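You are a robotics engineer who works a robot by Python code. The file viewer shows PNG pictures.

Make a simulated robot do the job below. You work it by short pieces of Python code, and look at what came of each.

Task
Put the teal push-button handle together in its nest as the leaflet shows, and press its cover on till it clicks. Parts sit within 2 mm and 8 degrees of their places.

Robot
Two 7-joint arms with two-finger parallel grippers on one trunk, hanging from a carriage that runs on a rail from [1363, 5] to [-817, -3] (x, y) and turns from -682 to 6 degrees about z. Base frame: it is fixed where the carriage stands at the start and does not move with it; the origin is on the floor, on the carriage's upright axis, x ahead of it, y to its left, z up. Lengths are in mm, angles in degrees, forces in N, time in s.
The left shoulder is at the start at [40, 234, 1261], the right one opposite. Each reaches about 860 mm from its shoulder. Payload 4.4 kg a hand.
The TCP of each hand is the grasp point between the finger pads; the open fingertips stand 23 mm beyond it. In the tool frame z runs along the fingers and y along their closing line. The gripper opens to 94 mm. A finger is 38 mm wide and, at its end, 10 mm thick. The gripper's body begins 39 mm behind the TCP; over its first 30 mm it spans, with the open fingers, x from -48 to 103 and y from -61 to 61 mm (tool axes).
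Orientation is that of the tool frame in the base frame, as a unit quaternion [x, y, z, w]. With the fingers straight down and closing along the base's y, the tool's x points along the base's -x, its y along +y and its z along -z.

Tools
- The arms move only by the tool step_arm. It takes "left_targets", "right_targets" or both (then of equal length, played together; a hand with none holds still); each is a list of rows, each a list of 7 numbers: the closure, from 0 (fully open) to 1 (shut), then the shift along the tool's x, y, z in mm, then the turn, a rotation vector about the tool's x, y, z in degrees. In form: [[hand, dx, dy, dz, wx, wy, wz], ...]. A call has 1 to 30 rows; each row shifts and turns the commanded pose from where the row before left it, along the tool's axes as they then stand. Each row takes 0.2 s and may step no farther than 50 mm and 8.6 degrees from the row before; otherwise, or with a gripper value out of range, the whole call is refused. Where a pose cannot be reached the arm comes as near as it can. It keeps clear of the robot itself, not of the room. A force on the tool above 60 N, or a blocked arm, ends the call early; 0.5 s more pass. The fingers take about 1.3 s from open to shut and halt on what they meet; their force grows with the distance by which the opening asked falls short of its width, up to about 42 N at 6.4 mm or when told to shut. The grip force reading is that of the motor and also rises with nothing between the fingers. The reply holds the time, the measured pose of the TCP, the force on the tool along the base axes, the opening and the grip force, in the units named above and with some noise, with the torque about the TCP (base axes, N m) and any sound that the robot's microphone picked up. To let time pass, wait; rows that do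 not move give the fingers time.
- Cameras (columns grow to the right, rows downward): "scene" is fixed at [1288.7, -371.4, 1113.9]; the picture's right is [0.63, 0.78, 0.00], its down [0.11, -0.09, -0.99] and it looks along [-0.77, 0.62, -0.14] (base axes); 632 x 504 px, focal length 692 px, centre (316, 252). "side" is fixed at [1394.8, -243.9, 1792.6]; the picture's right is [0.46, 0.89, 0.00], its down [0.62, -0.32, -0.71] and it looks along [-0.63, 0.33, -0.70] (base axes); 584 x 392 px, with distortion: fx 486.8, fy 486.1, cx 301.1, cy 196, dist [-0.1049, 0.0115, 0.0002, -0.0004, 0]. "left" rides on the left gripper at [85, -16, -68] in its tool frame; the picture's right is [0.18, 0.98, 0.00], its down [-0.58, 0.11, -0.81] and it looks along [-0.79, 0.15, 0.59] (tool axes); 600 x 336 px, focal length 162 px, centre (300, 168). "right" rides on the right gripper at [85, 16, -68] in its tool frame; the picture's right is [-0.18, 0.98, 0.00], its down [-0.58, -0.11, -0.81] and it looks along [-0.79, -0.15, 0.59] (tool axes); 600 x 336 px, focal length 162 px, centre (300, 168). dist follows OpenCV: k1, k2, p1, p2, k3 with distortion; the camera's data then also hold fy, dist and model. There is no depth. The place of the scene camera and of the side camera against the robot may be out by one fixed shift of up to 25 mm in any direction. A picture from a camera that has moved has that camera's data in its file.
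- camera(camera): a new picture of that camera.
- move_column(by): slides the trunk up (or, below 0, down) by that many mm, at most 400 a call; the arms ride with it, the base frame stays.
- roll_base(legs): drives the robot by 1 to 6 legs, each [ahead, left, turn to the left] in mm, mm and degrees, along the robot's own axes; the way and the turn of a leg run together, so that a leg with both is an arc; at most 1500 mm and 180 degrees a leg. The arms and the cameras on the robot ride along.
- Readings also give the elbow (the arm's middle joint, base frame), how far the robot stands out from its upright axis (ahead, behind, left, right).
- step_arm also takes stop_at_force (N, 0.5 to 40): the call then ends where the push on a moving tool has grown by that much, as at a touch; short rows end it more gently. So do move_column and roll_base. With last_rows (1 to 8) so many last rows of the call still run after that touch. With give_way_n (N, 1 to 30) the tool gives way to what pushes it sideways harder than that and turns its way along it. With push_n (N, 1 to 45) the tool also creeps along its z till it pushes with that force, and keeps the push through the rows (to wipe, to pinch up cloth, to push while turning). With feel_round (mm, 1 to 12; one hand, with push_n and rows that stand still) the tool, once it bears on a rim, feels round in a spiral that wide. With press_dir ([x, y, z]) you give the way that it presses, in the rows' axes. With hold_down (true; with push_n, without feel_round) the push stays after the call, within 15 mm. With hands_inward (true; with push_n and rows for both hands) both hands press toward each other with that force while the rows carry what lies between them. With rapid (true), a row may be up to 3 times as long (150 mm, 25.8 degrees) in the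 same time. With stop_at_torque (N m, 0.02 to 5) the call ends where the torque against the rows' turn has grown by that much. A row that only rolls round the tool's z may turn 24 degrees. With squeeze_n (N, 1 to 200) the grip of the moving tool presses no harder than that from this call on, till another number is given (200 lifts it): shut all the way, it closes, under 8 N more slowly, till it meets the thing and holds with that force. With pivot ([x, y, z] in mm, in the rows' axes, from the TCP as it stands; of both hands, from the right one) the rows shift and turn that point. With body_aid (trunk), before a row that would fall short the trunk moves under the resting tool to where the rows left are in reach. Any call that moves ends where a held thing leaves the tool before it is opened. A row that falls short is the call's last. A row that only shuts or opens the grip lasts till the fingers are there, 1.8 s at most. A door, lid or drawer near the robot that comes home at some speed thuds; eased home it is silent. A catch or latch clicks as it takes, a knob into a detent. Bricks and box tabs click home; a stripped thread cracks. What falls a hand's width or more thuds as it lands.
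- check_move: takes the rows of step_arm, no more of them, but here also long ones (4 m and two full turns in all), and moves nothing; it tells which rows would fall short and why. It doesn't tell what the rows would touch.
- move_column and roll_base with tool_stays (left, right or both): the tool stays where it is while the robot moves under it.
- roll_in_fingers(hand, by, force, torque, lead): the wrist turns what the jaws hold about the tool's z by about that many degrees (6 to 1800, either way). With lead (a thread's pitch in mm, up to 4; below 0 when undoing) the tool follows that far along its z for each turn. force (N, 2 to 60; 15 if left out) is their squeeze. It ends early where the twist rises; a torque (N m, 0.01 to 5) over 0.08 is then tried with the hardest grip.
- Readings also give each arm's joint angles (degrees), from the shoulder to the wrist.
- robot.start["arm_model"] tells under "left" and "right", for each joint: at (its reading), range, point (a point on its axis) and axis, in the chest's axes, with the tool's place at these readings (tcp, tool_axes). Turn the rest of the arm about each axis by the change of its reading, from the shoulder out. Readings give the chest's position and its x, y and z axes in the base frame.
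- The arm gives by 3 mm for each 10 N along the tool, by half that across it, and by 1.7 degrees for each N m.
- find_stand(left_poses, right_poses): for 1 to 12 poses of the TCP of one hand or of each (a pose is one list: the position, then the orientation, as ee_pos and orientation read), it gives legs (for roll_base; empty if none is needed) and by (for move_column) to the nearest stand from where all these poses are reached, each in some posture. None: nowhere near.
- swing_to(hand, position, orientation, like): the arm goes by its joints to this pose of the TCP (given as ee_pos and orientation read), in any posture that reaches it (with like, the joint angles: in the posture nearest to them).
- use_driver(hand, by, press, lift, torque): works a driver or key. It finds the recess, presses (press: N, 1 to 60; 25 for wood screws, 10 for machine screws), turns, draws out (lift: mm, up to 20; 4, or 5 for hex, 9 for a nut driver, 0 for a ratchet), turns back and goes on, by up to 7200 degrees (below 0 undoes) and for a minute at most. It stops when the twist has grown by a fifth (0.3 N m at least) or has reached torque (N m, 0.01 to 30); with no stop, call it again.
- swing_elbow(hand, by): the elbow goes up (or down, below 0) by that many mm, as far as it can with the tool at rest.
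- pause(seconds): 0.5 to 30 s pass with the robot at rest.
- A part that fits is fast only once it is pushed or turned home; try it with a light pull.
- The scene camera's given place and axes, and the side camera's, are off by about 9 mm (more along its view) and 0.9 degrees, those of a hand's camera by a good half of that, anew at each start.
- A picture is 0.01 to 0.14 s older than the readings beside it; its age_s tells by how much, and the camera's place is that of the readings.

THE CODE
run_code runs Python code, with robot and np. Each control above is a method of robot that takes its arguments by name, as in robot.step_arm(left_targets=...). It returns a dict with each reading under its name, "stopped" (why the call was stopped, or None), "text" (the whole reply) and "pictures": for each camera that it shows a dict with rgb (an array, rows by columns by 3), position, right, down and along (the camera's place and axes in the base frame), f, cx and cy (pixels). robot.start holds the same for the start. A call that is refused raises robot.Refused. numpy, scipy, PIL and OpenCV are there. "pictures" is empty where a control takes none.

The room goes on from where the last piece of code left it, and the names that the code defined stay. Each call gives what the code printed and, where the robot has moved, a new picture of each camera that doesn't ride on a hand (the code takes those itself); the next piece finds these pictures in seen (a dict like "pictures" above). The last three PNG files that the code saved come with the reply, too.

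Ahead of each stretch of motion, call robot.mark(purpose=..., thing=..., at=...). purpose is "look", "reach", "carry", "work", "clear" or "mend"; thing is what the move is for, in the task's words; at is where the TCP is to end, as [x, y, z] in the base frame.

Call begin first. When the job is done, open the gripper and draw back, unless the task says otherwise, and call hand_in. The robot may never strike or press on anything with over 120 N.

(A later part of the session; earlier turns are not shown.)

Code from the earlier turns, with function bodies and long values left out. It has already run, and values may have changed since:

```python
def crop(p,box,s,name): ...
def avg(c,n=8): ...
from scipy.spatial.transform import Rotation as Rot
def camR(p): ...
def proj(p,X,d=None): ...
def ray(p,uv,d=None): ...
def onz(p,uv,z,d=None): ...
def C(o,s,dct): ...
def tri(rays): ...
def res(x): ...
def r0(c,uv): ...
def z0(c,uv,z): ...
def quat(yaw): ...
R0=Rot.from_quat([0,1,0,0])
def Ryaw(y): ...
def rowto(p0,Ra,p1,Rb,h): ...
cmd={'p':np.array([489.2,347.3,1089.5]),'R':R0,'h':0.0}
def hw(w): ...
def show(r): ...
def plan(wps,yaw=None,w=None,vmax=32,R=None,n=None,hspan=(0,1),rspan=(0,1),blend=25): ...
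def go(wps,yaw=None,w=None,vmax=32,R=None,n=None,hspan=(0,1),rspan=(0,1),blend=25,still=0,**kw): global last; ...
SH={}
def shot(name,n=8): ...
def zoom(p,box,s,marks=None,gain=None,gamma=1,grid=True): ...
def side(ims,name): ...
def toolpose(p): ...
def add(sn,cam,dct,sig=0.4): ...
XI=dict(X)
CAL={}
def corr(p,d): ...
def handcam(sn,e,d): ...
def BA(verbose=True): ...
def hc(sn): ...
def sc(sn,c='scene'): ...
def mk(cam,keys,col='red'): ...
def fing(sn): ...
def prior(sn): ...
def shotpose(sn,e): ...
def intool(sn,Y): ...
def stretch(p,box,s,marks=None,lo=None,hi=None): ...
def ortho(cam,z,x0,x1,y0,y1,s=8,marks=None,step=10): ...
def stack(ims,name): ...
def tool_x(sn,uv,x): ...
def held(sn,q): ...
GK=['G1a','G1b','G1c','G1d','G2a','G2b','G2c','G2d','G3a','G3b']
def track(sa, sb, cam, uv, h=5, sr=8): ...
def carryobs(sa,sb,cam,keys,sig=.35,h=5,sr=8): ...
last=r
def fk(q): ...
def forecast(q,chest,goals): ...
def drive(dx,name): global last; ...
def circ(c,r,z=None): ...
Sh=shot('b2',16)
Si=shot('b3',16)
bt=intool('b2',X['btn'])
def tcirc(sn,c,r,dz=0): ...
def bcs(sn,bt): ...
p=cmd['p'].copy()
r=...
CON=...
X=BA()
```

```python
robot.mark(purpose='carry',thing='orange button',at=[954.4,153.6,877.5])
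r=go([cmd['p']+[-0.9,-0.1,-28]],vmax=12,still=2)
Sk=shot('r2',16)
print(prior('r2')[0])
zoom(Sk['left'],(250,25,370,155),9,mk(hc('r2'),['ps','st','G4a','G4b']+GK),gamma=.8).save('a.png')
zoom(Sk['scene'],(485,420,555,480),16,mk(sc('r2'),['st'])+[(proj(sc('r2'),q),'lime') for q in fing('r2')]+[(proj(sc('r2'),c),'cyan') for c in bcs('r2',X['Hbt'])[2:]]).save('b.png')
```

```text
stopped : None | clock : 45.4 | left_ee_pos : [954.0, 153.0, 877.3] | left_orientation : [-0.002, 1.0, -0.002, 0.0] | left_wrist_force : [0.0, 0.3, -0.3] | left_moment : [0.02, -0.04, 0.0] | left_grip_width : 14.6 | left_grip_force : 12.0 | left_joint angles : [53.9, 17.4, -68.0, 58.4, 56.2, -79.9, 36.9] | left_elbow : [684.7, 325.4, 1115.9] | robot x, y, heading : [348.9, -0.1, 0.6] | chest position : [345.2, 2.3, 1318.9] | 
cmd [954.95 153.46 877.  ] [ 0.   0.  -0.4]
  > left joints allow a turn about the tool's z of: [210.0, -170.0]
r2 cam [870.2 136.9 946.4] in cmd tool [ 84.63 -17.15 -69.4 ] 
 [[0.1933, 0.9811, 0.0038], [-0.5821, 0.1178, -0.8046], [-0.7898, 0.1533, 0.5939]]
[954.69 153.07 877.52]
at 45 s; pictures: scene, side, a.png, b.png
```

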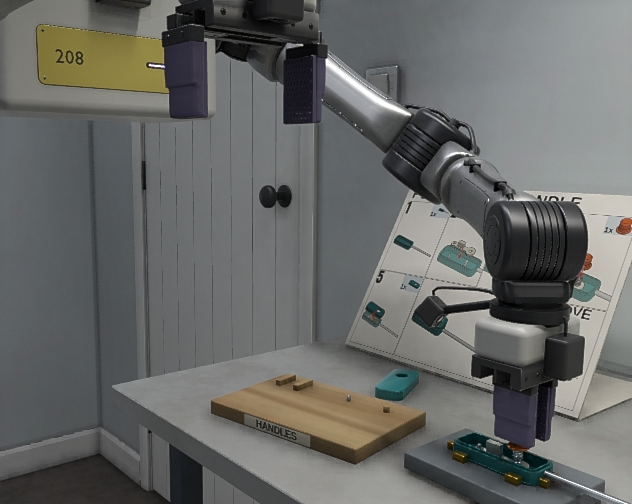

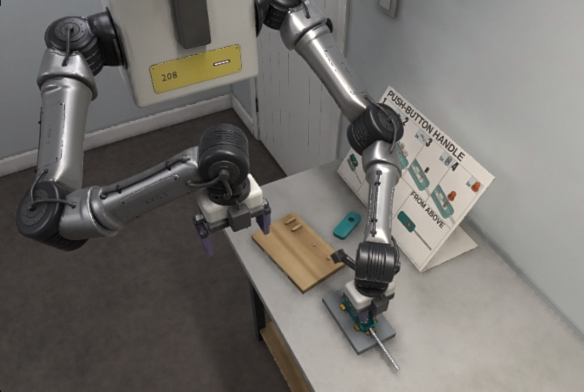

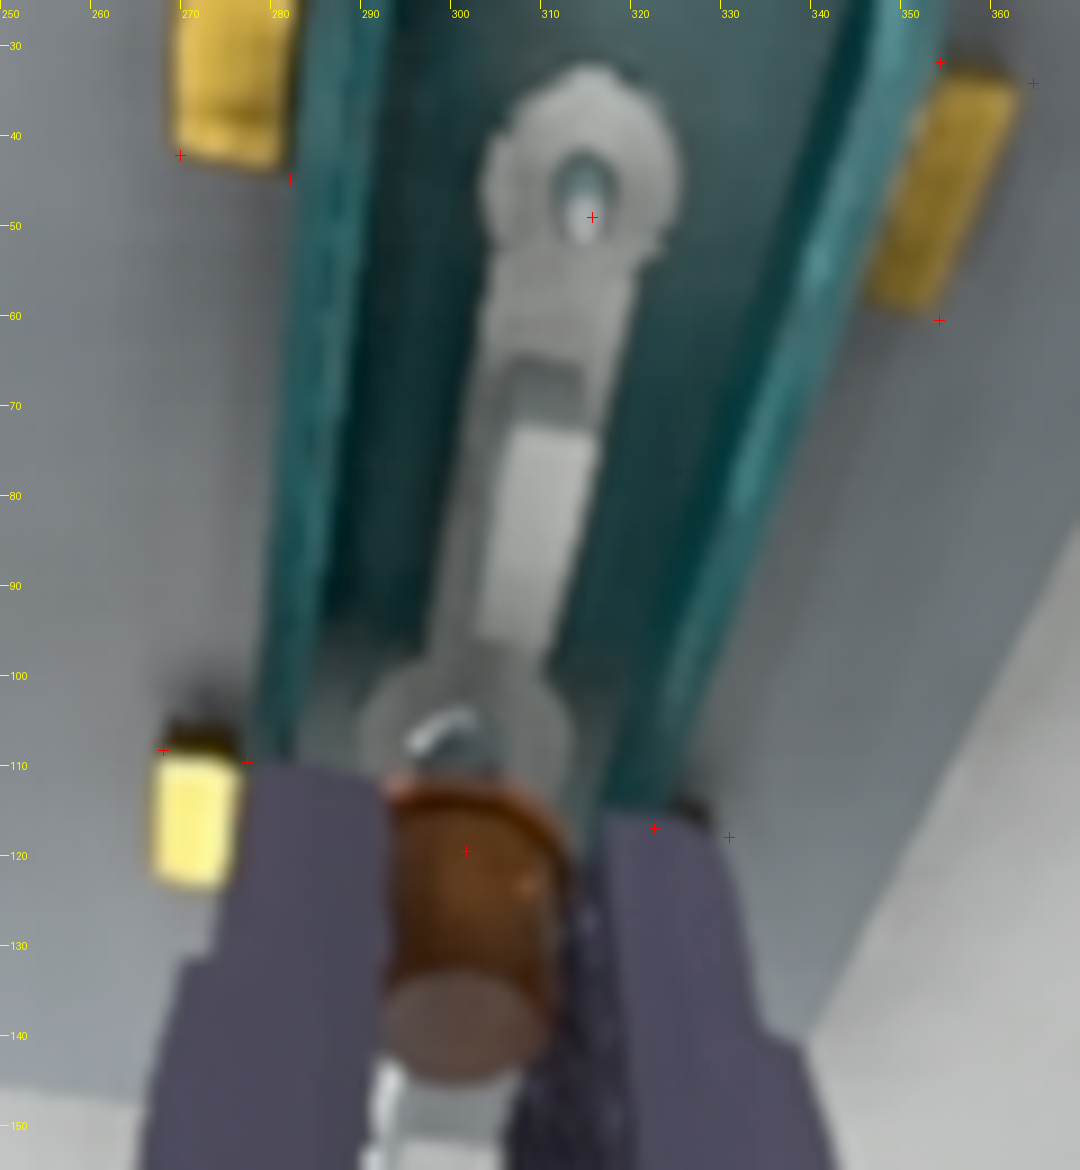

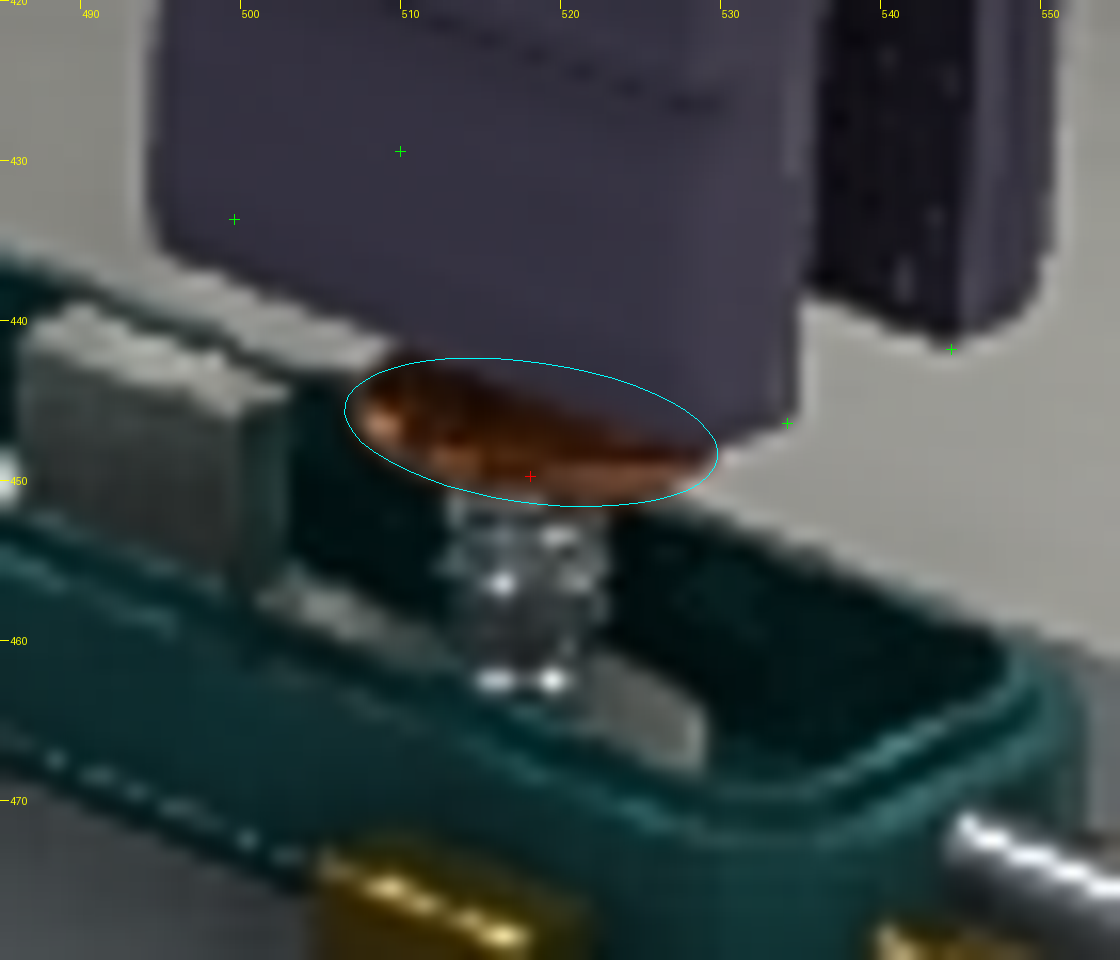

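```python
robot.mark(purpose='carry',thing='orange button',at=[954.3,153.6,864])
p=cmd['p'].copy()
r=go([p+[-0.35,-0.05,-2],p+[-0.35,-0.05,-15.5]],n=14,blend=0.5,still=2,stop_at_force=2.5)
Sl=shot('r3',16)
print(prior('r3')[0])
zoom(Sl['left'],(250,25,370,155),9,mk(hc('r3'),['ps','st','G4a','G4b']+GK)+[(proj(hc('r3'),c),'cyan') for c in bcs('r3',X['Hbt'])[::2]],gamma=.8).save('a.png')
zoom(Sl['scene'],(485,420,555,480),16,mk(sc('r3'),['st'])+[(proj(sc('r3'),q),'lime') for q in fing('r3')]+[(proj(sc('r3'),c),'cyan') for c in bcs('r3',X['Hbt'])[2:]]).save('b.png')
```

```text
stopped : stopped in row 12 (left hand): the force on the tool changed by as much as was asked; the commanded pose now lies on the row's line, as far along as the tool got | clock : 48.4 | left_ee_pos : [954.5, 154.3, 864.8] | left_orientation : [-0.001, 1.0, -0.002, 0.0] | left_wrist_force : [0.0, 0.2, 0.5] | left_moment : [-0.03, -0.02, 0.0] | left_grip_width : 14.6 | left_grip_force : 11.5 | left_joint angles : [53.3, 16.6, -68.0, 56.3, 55.7, -78.4, 35.9] | left_elbow : [682.3, 317.3, 1109.4] | robot x, y, heading : [348.9, -0.1, 0.6] | chest position : [345.2, 2.3, 1318.9] | 
cmd [954.5 154.3 864.8] [ 0.   0.  -0.4]
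  > left joints allow a turn about the tool's z of: [210.0, -170.0]
  > stopped in row 12 (left hand): the force on the tool changed by as much as was asked; the commanded pose now lies on the row's line, as far along as the tool got
r3 cam [870.7 139.  934.1] in cmd tool [ 83.69 -15.88 -69.3 ] 
 [[0.1924, 0.9813, 0.0022], [-0.5821, 0.1159, -0.8048], [-0.79, 0.1536, 0.5936]]
[954.88 154.5  865.19]
at 48 s; pictures: scene, side, a.png, b.png
```

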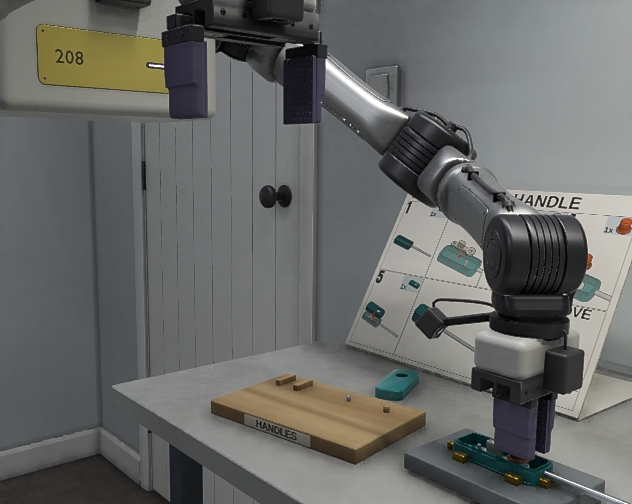

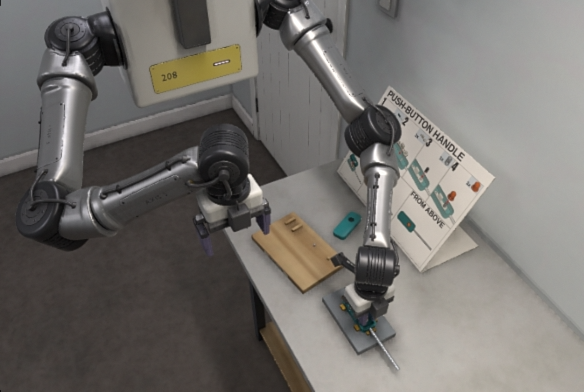

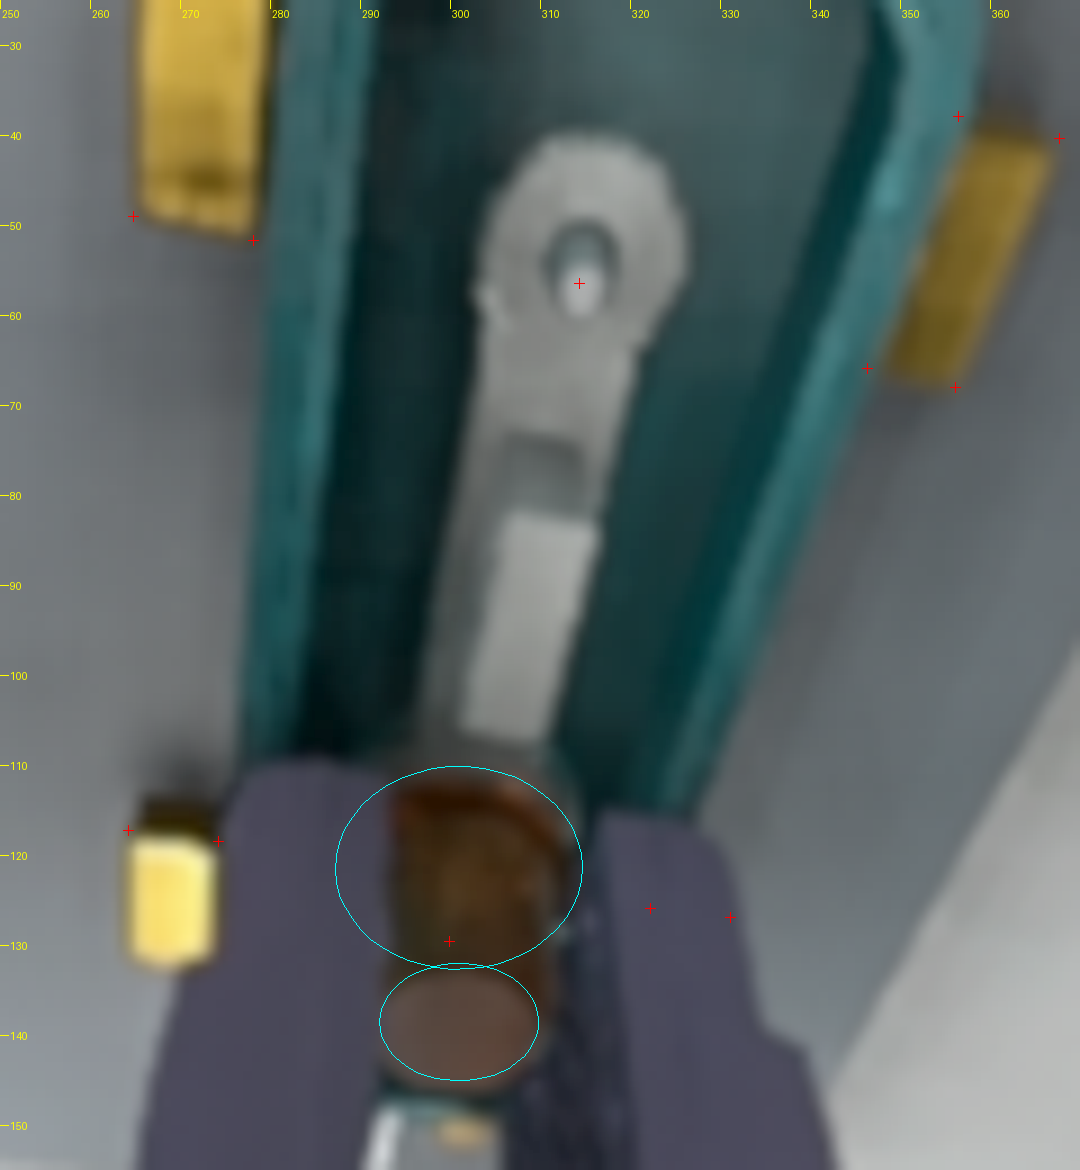

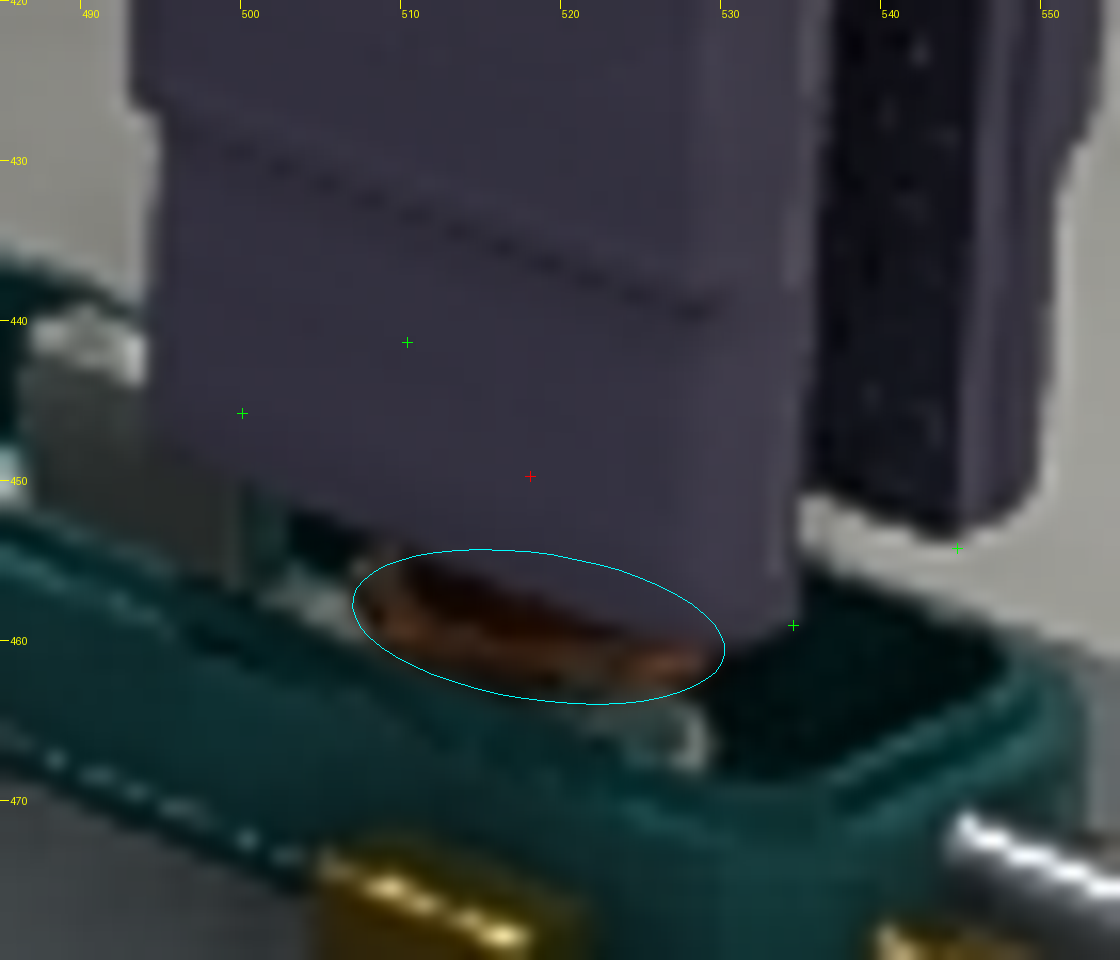

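```python
robot.mark(purpose='clear',thing='orange button',at=[954.5,154,865])
r=go([cmd['p']],w=26,n=1,still=1)
Sm=shot('r4',16)
zoom(Sm['left'],(255,85,355,165),11,[(proj(hc('r4'),c),'cyan') for c in bcs('r4',X['Hbt'])[::2]],gamma=.8).save('a.png')
zc=X['cov'][2]
def rrect(c,yaw,L,W,rad,z):
    pts=[]
    for sx,sy,a0 in [(1,1,0),(-1,1,90),(-1,-1,180),(1,-1,270)]:
        for a in np.radians(np.linspace(a0,a0+90,7)): pts.append([sx*(L/2-rad)+rad*np.cos(a),sy*(W/2-rad)+rad*np.sin(a),0])
    pts.append(pts[0]); q=Rot.from_euler('z',yaw,degrees=True).apply(pts); return q+[c[0],c[1],z]
side([ortho(corr(SH['p1']['left'],np.zeros(6))|hc('p1'),zc,635,725,220,335,5),ortho(sc('r1'),zc,635,725,220,335,5),ortho(hc('s0'),zc,635,725,220,335,5)],'b.png')
zoom(Sm['scene'],(365,360,430,405),18).save('c.png')
```

```text
stopped : None | clock : 49.4 | left_ee_pos : [953.4, 152.6, 866.5] | left_orientation : [-0.002, 1.0, -0.002, 0.0] | left_wrist_force : [0.3, 0.1, -0.3] | left_moment : [0.02, 0.03, -0.02] | left_grip_width : 25.9 | left_grip_force : 0.1 | left_joint angles : [53.2, 16.6, -68.1, 56.4, 55.7, -78.5, 36.0] | left_elbow : [683.5, 316.1, 1112.4] | robot x, y, heading : [348.9, -0.1, 0.6] | chest position : [345.2, 2.3, 1318.9] | 
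cmd [954.5 154.3 864.8] [ 0.   0.  -0.4]
  > left joints allow a turn about the tool's z of: [210.0, -170.0]
r4 cam [869.8 138.1 934.5] in cmd tool [ 84.58 -16.79 -69.7 ] 
 [[0.1925, 0.9813, 0.0039], [-0.582, 0.1174, -0.8047], [-0.7901, 0.1526, 0.5937]]
at 49 s; pictures: scene, side, a.png, b.png, c.png
```

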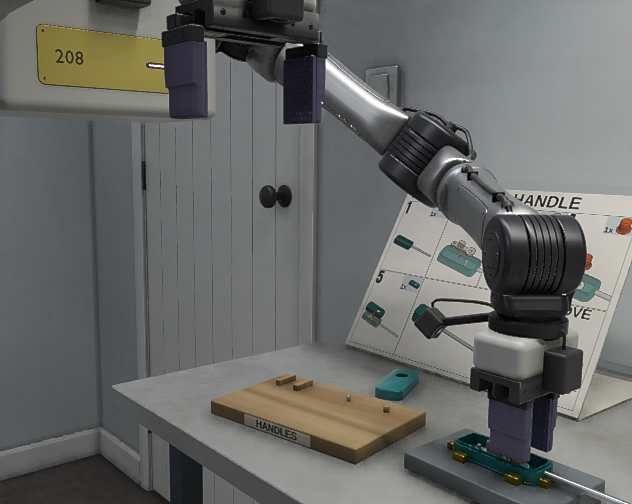

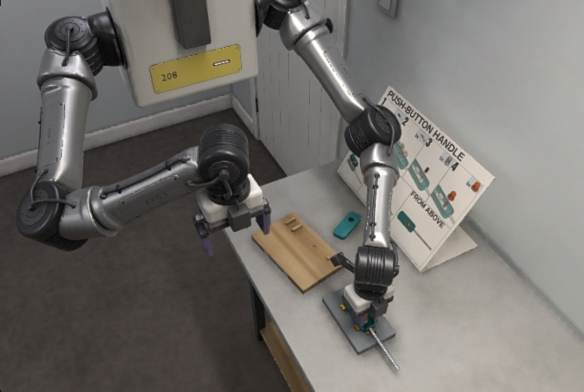

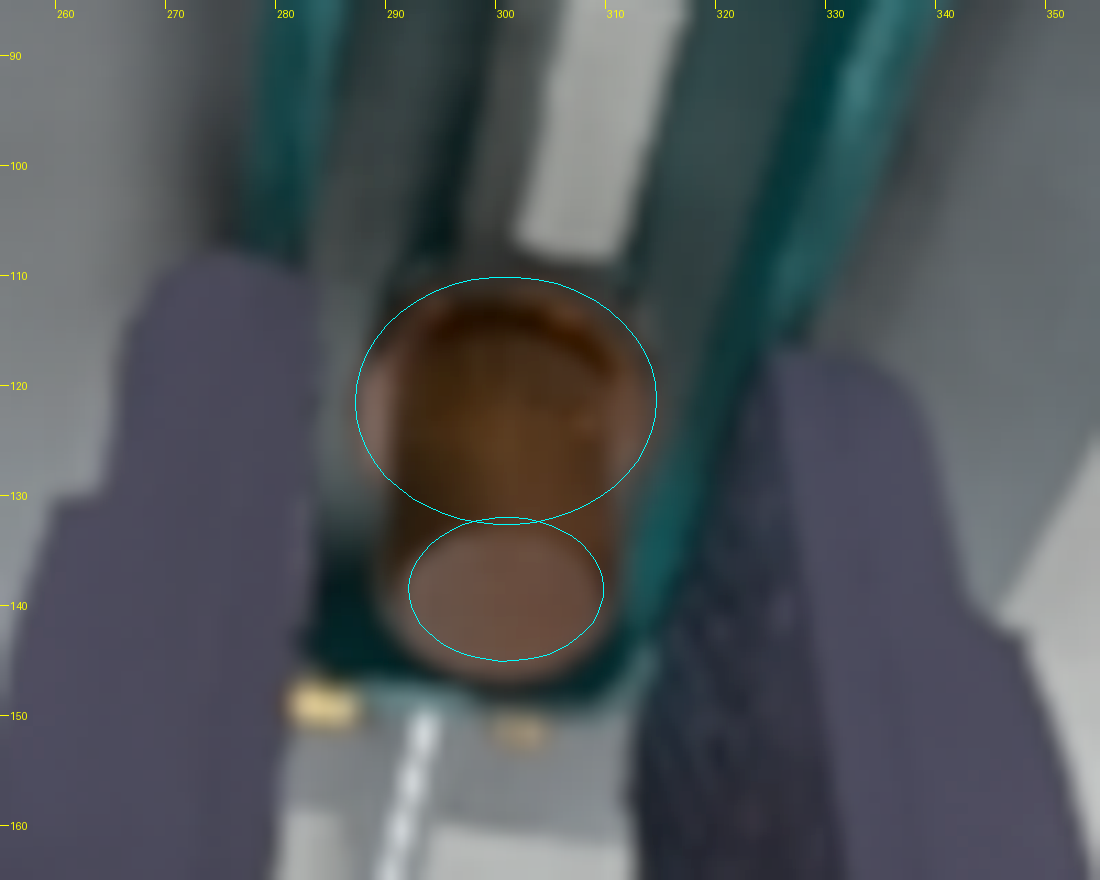

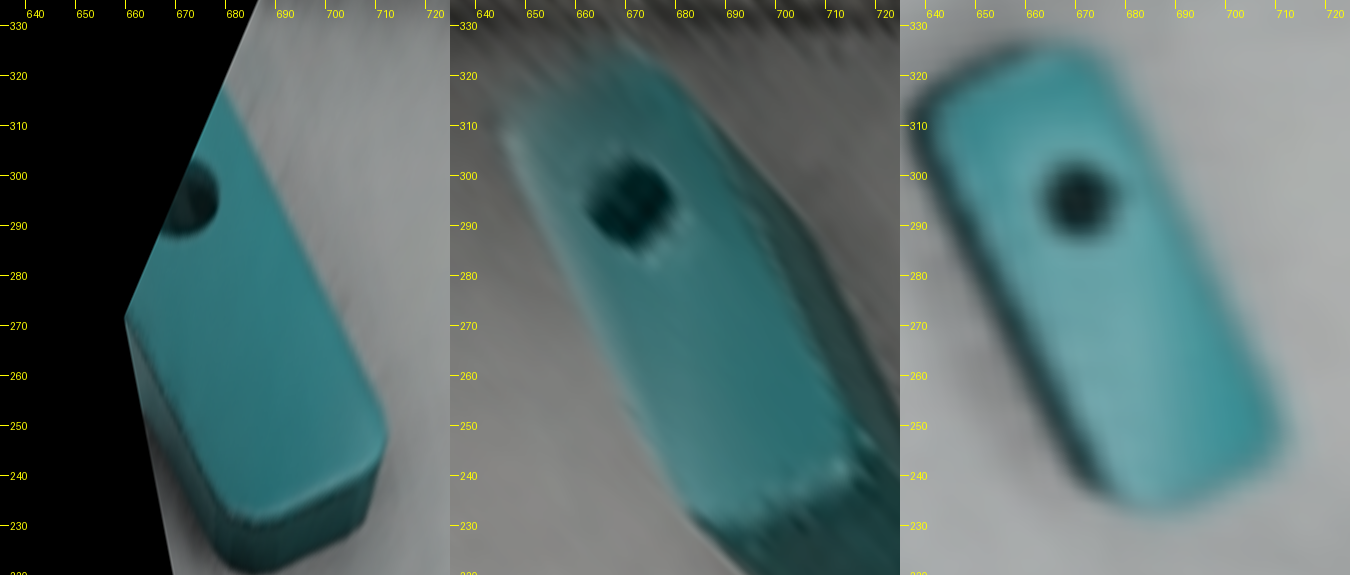

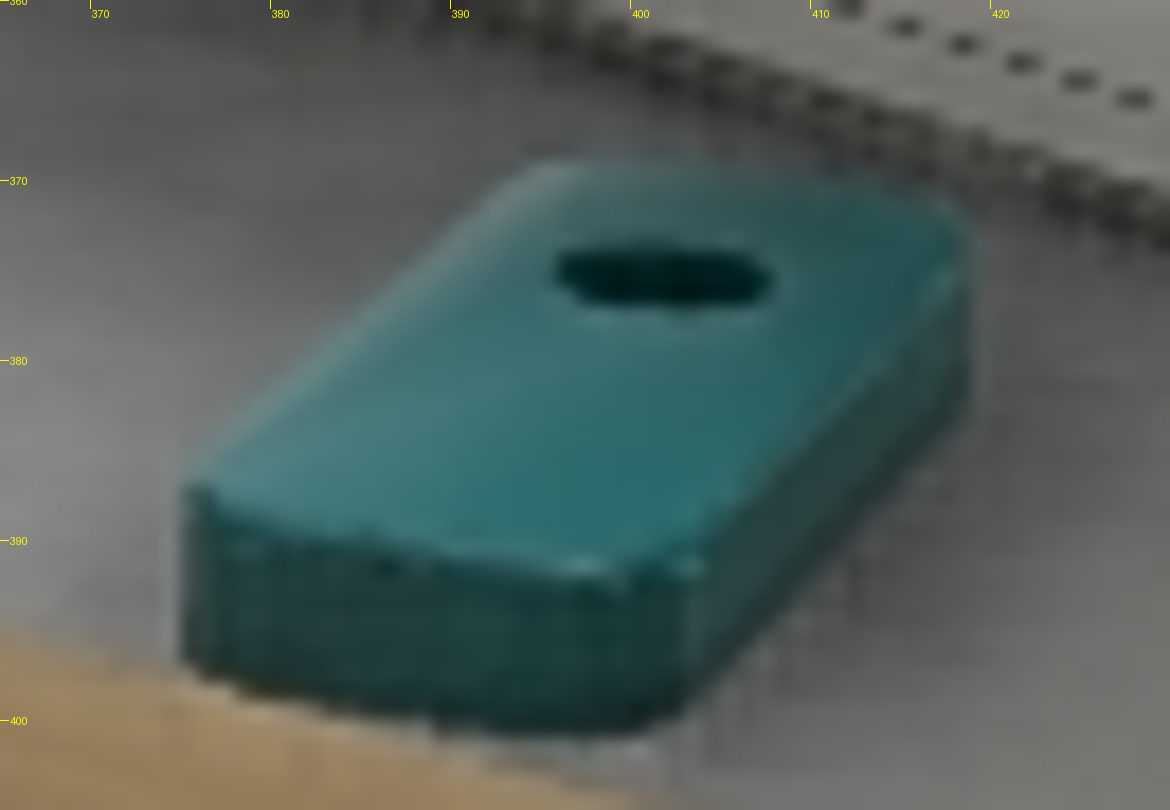

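```python
cmd['p']=np.array([954.4,153.6,865.5])
forecast(last['left_joint angles'],last['chest position'],[([954,154,895],0),([945,215,912],58),([935,279,915],116),([935,279,826],116)])
robot.mark(purpose='reach',thing='teal cover',at=[935,279,912])
p=cmd['p'].copy()
r=go([p+[0,0,42],[935,279,912]],yaw=115.8,w=62,rspan=(0.14,1),hspan=(0.3,0.55),blend=22)
Sn=shot('c0',8)
zoom(Sn['scene'],(470,415,555,480),16,[(proj(sc('c0'),c),'cyan') for c in [circ([951,153.5,851.7],6.2),circ([951,153.5,833.5],10.5)]]).save('b.png')
zoom(Sn['left'],(0,0,600,336),2.2).save('a.png')
```

```text
[954, 154, 895] elbow [ 687.48  333.65 1117.85] to leaflet plane 187.3770796231969 q [ 54.47  19.37 -67.39  62.44  56.38 -82.3   38.63]
[945, 215, 912] elbow [ 661.43  374.96 1104.95] to leaflet plane 145.2171215659804 q [ 49.43  25.61 -56.8   69.51  52.19 -87.94  91.78]
[935, 279, 915] elbow [ 631.88  401.25 1088.1 ] to leaflet plane 114.02276541785857 q [ 43.14  29.39 -44.8   72.51  47.41 -91.78 142.  ]
[935, 279, 826] elbow [ 631.13  369.73 1067.87] to leaflet plane 131.0067675502098 q [ 40.92  24.26 -46.86  57.95  44.54 -79.76 136.59]
stopped : None | clock : 54.4 | left_ee_pos : [932.9, 278.5, 910.5] | left_orientation : [0.85, -0.527, -0.001, 0.001] | left_wrist_force : [0.5, 0.4, -0.2] | left_moment : [0.01, 0.0, 0.01] | left_grip_width : 61.7 | left_grip_force : 0.1 | left_joint angles : [42.8, 28.4, -44.4, 71.8, 46.5, -91.7, 141.7] | left_elbow : [629.6, 398.2, 1083.6] | robot x, y, heading : [348.9, -0.1, 0.6] | chest position : [345.2, 2.3, 1318.8] | 
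cmd [935. 279. 912.] [  0.    0.  115.8]
  > left joints allow a turn about the tool's z of: [320.0, -80.0]
c0 cam [986.1 209.5 979.3] in cmd tool [ 84.81 -15.76 -67.3 ] 
 [[0.1949, 0.9808, -0.0028], [-0.5797, 0.1129, -0.807], [-0.7912, 0.1589, 0.5906]]
at 54 s; pictures: scene, side, b.png, a.png
```

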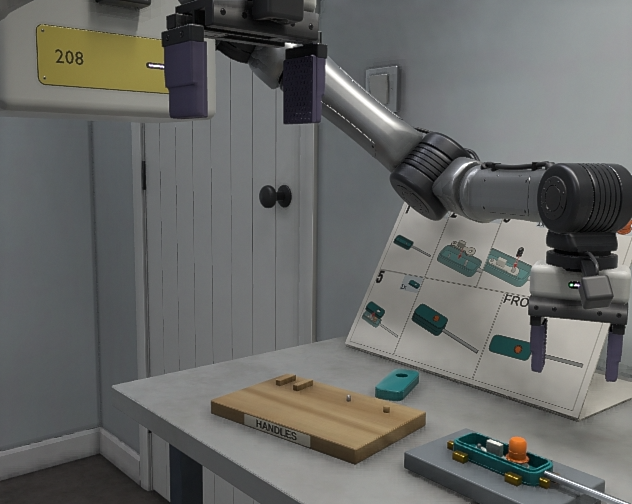

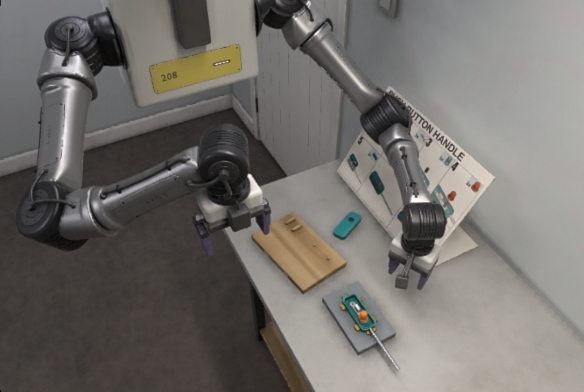

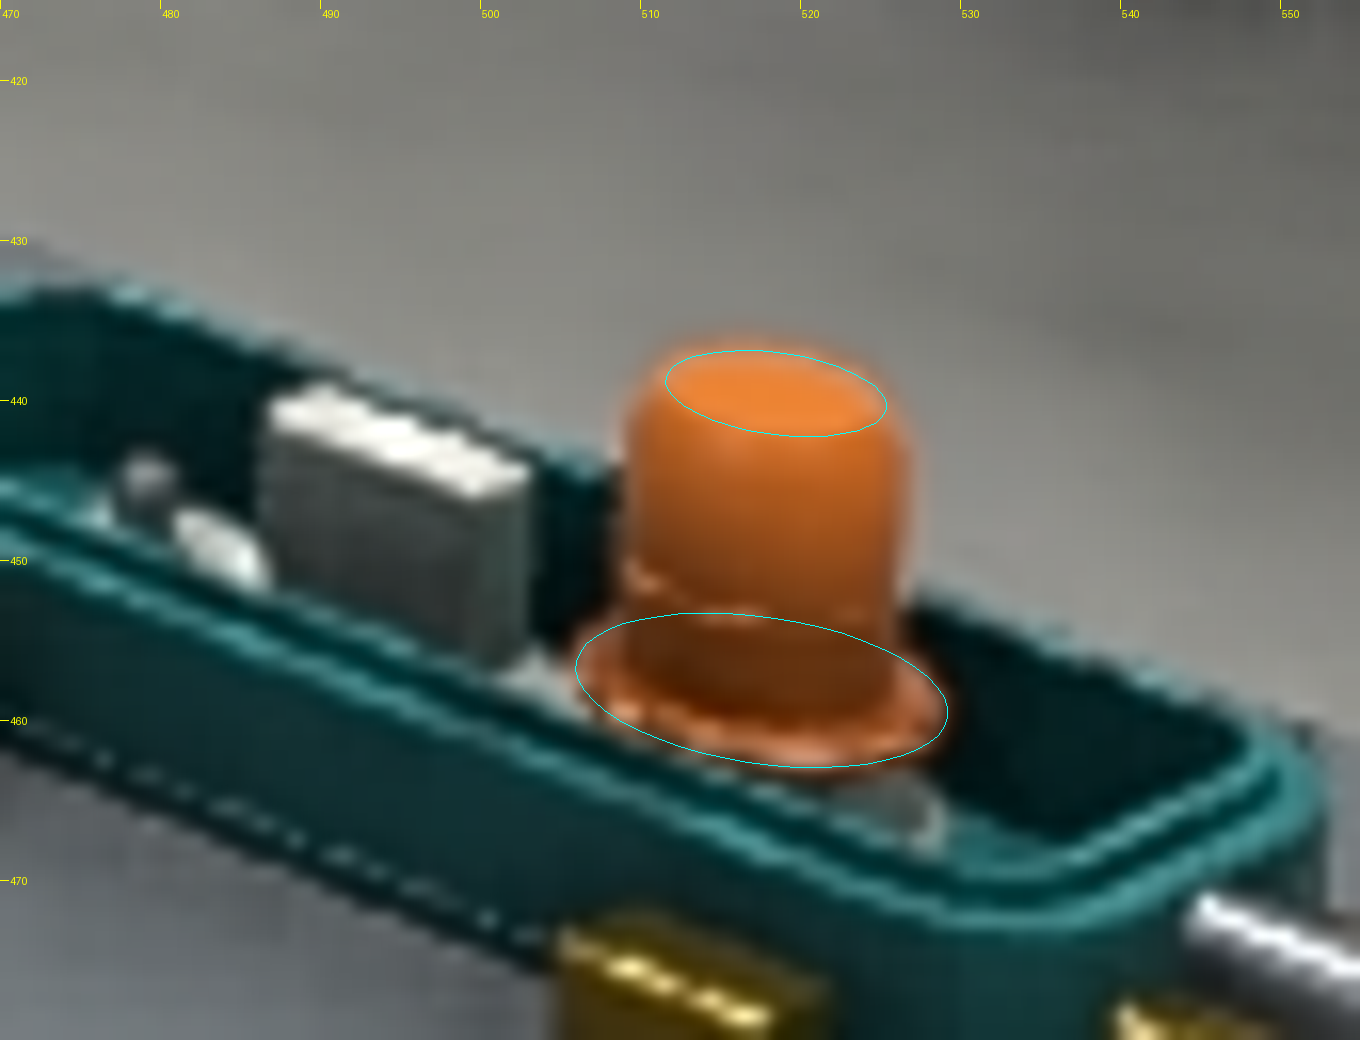

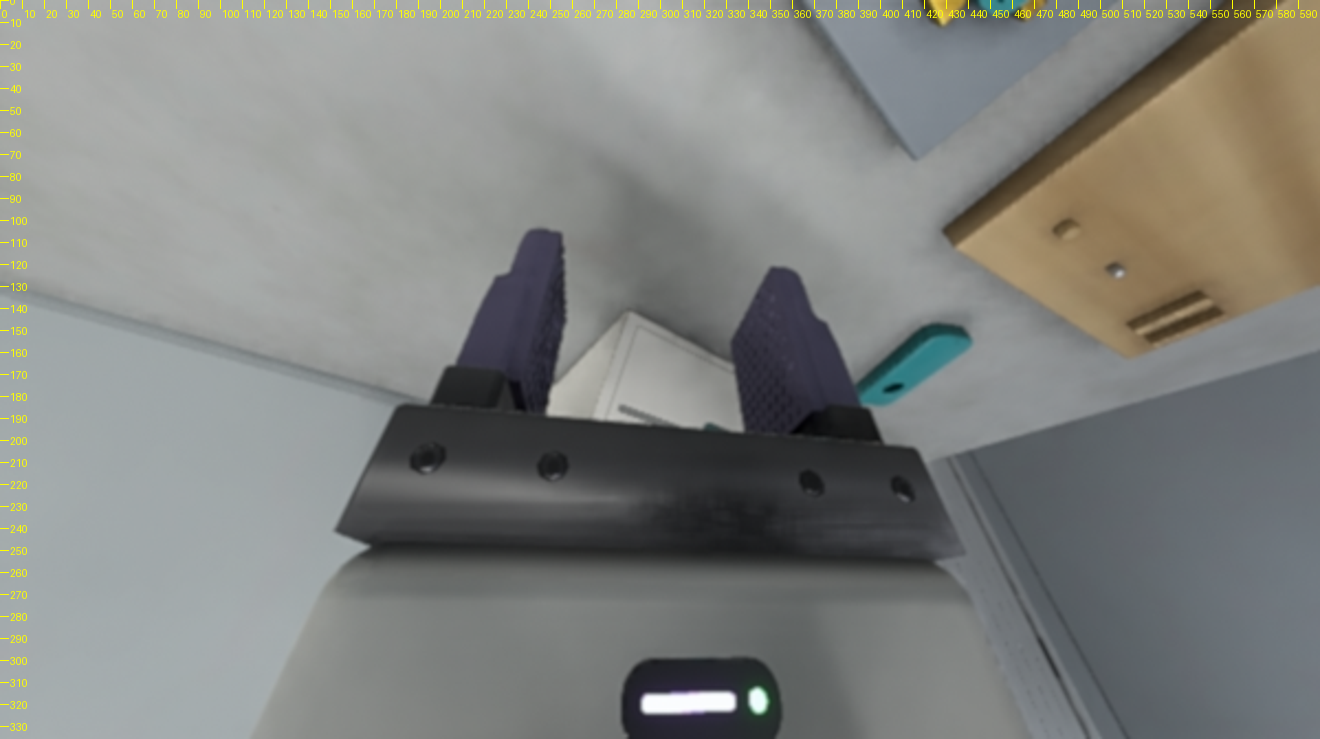

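```python
robot.mark(purpose='reach',thing='teal cover',at=[679,279,911])
r=drive(-254,'c0')
So=shot('c1',16)
print(prior('c1')[0],(Rot.from_matrix(prior('c1')[1])*R0.inv()).as_euler('xyz',degrees=True))
cc=np.array([678.7,279.1])
ov=[rrect(cc,116.2,96,38,8,814.3),rrect(cc,116.2,96,38,8,801.2),circ(X['cov'],8.2)]
zoom(So['left'],(250,15,360,135),9,[(proj(hc('c1'),c),'red') for c in ov],gamma=.8).save('a.png')
zoom(So['scene'],(355,315,445,410),11,[(proj(sc('c1'),c),'red') for c in ov]+[(proj(sc('c1'),q),'lime') for q in fing('c1')]).save('b.png')
ortho(hc('c1'),814.3,635,725,215,335,9).save('c.png')
```

```text
stopped : None | clock : 56.6 | left_ee_pos : [676.9, 276.8, 909.4] | left_orientation : [0.85, -0.527, -0.001, 0.0] | left_wrist_force : [0.2, 0.3, -0.3] | left_moment : [0.01, 0.02, 0.02] | left_grip_width : 61.7 | left_grip_force : 0.1 | left_joint angles : [42.8, 28.4, -44.4, 71.8, 46.5, -91.7, 141.7] | left_elbow : [375.0, 395.0, 1083.9] | robot x, y, heading : [93.8, -0.3, 0.4] | chest position : [89.4, 0.0, 1319.2] | 
cmd [678.87 277.41 912.  ] [  0.    0.  115.6]
c1 cam [730.9 208.3 979.4] in cmd tool [ 84.81 -17.06 -67.4 ] 
 [[0.1978, 0.9802, -0.0026], [-0.5794, 0.1148, -0.8069], [-0.7907, 0.1611, 0.5907]]
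[678.12 277.2  911.  ] [  0.08  -0.07 116.12]
at 57 s; pictures: scene, side, a.png, b.png, c.png
```

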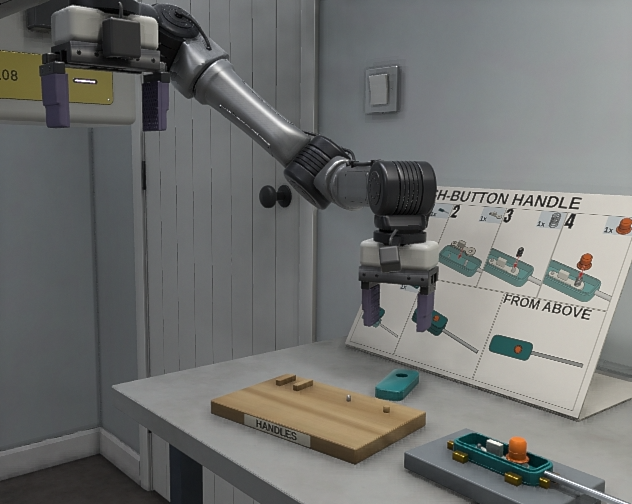

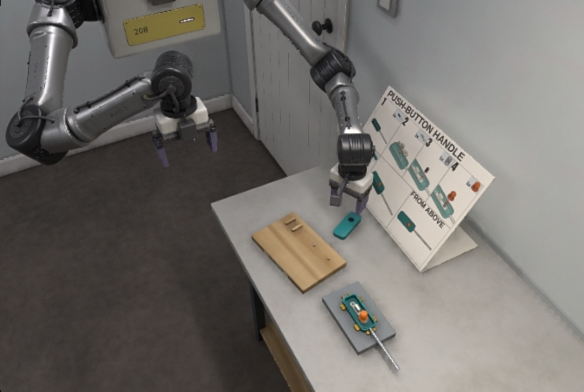

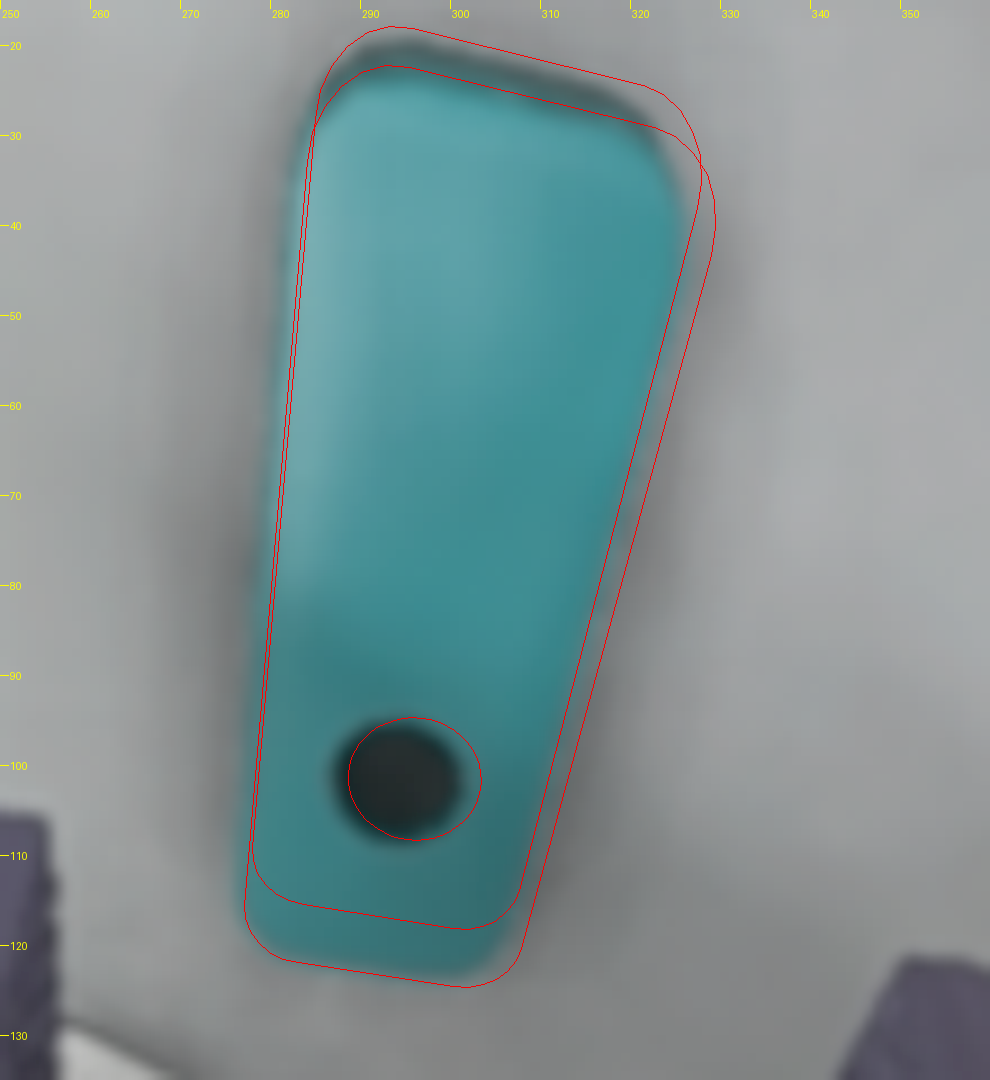

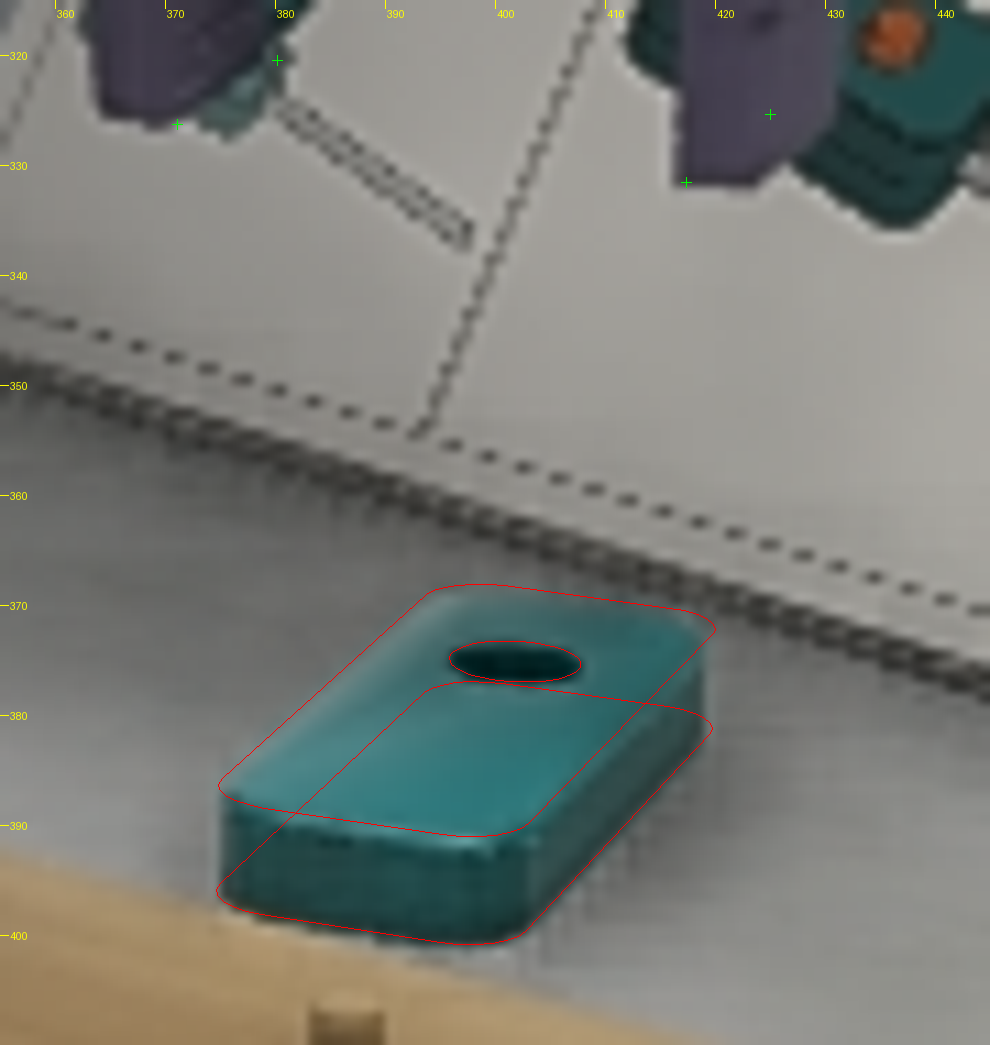

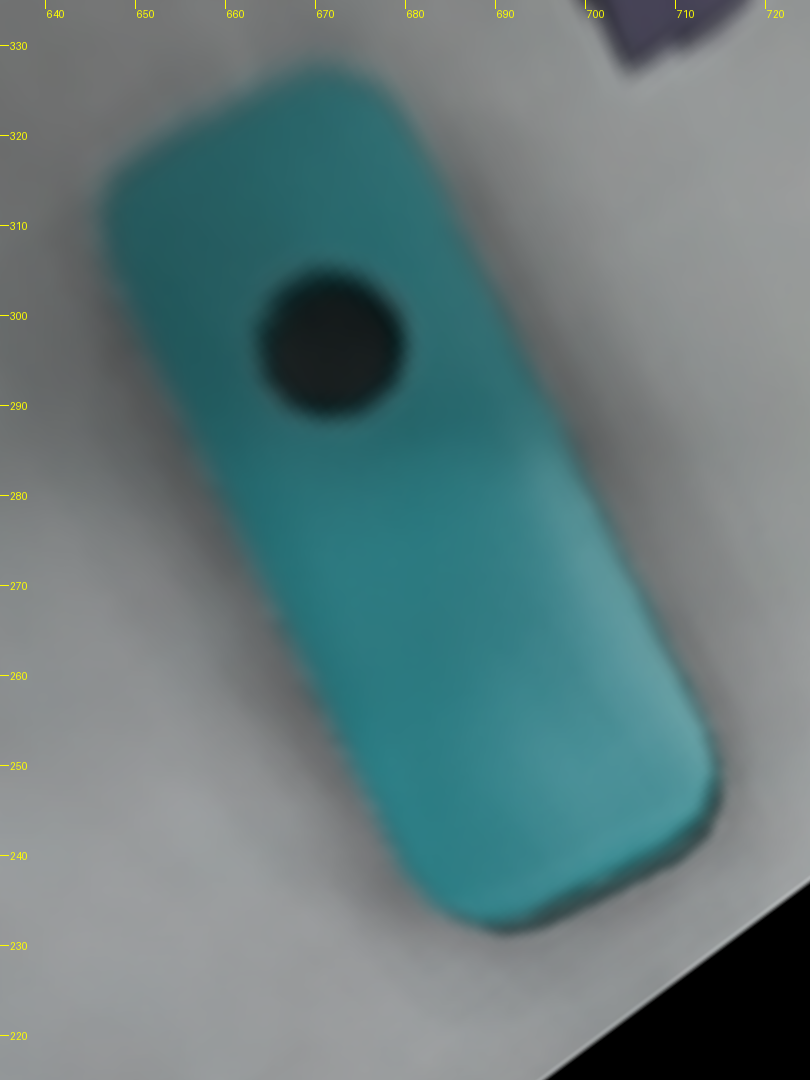

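```python
add('c1','left',{'cov':(294.2,101.8)},.3)
add('c1','scene',C((355,315),11,{'F++':(176,126),'F+-':(675,187)}),.6)
add('c1','left',C((250,15),9,{'F+-':(50,815),'F++':(903,955)}),.5)
add('c1','scene',C((365,360),18,{'cov':(665,277)}),.3)
X=BA(); print(X['cov'],shotpose('c1',CAL['E']['c1'])[0],intool('c1',X['cov']))
# fit the cover outline in the hand picture
from scipy.ndimage import map_coordinates
def tealness(rgb):
    a=rgb.astype(float); return ((a[...,1]+a[...,2])/2-a[...,0])/(a.mean(2)+10)
def edgefit(cam,z,c0,yaw0,L,W,use):
    T=tealness(cam['rgb']); out=[]
    Rz=Rot.from_euler('z',yaw0,degrees=True)
    for nm,pts,nr in use:
        for q in pts:
            d=np.linspace(-5,5,101); Q=Rz.apply(np.c_[np.array(q)+d[:,None]*nr,np.zeros(101)])+[c0[0],c0[1],z]
            uv=proj(cam,Q); v=map_coordinates(T,[uv[:,1]-.5,uv[:,0]-.5],order=1)
            th=(v[:15].mean()+v[-10:].mean())/2; i=np.where(v>th)[0].max(); out.append((nm,q,d[i]))
    return out
u=np.array([np.cos(np.radians(116.2)),np.sin(np.radians(116.2))]); cc=X['cov'][:2]-18*u
E_=edgefit(hc('c1'),814,cc,116.2,94.5,37,[('l',[(x,18.5) for x in range(-35,36,10)],np.array([0,1])),('r',[(x,-18.5) for x in range(-35,36,10)],np.array([0,-1])),('far',[(47.2,y) for y in(-7,0,7)],np.array([1,0]))])
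for nm in['l','r','far']: print(nm,[round(e[2],2) for e in E_ if e[0]==nm])
print(cc)
```

```text
res s0 left F-- [-0.48  1.43]
  res s0 left F++ [-0.9  -0.16]
  res l1 left F-+ [-0.09  0.89]
  res q3 left G2d [ 1.03 -0.27]
cost 71.00725329646741 n 481 fg [-0.44  0.95 -0.36]
left [ 0.12  3.09  2.43 -0.09 -0.07 -0.03] [0.26 0.43 0.47 0.12 0.11 0.11] scene [ -5.65   4.59 -22.52   0.27   1.13  -0.36]
[670.98 295.51 814.3 ] [677.51 276.8  910.87] [-19.57  -2.6   96.59]
l [np.float64(-0.3), np.float64(-0.2), np.float64(-0.3), np.float64(-0.5), np.float64(-0.4), np.float64(-0.4), np.float64(-0.5), np.float64(-0.7)]
r [np.float64(0.7), np.float64(0.8), np.float64(0.8), np.float64(0.8), np.float64(0.5), np.float64(0.4), np.float64(0.2), np.float64(0.2)]
far [np.float64(0.1), np.float64(0.0), np.float64(-0.2)]
[678.93 279.36]
at 57 s; pictures: none, as the robot has not moved
```

```python
robot.mark(purpose='reach',thing='teal cover',at=[679.2,279.5,827])
r=go([[680.1,279.9,865],[680.1,279.9,827.6]],yaw=115.8,w=50,hspan=(0.1,0.35),vmax=18,still=1)
Sp=shot('c2',16)
print(prior('c2')[0],(Rot.from_matrix(prior('c2')[1])*R0.inv()).as_euler('xyz',degrees=True))
cc=np.array([679.2,279.5])
ov=[rrect(cc,116.3,94.5,37,8,814.3),rrect(cc,116.3,94.5,37,8,801.2),circ(X['cov'],8.2)]
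zoom(Sp['left'],(245,50,365,180),8,[(proj(hc('c2'),c),'red') for c in ov],gamma=.8).save('a.png')
zoom(Sp['scene'],(355,340,445,410),12,[(proj(sc('c2'),c),'red') for c in ov]+[(proj(sc('c2'),q),'lime') for q in fing('c2')]).save('b.png')
```

```text
stopped : None | clock : 58.5 | left_ee_pos : [678.4, 279.2, 826.8] | left_orientation : [0.85, -0.527, -0.002, -0.002] | left_wrist_force : [-0.2, -1.3, 0.8] | left_moment : [0.0, -0.02, 0.0] | left_grip_width : 50.3 | left_grip_force : 0.0 | left_joint angles : [40.7, 23.2, -45.3, 57.4, 42.9, -80.5, 136.0] | left_elbow : [374.2, 363.5, 1065.3] | robot x, y, heading : [89.5, -2.0, 0.8] | chest position : [89.2, 0.1, 1319.3] | 
cmd [680.1 279.9 827.6] [  0.    0.  115.8]
  > left joints allow a turn about the tool's z of: [320.0, -80.0]
c2 cam [731.8 209.6 896.7] in cmd tool [ 85.79 -15.95 -69.1 ] 
 [[0.1948, 0.9808, 0.0025], [-0.5773, 0.1167, -0.8082], [-0.793, 0.156, 0.5889]]
[679.39 279.36 827.83] [ -0.06  -0.2  116.19]
at 58 s; pictures: scene, side, a.png, b.png
```

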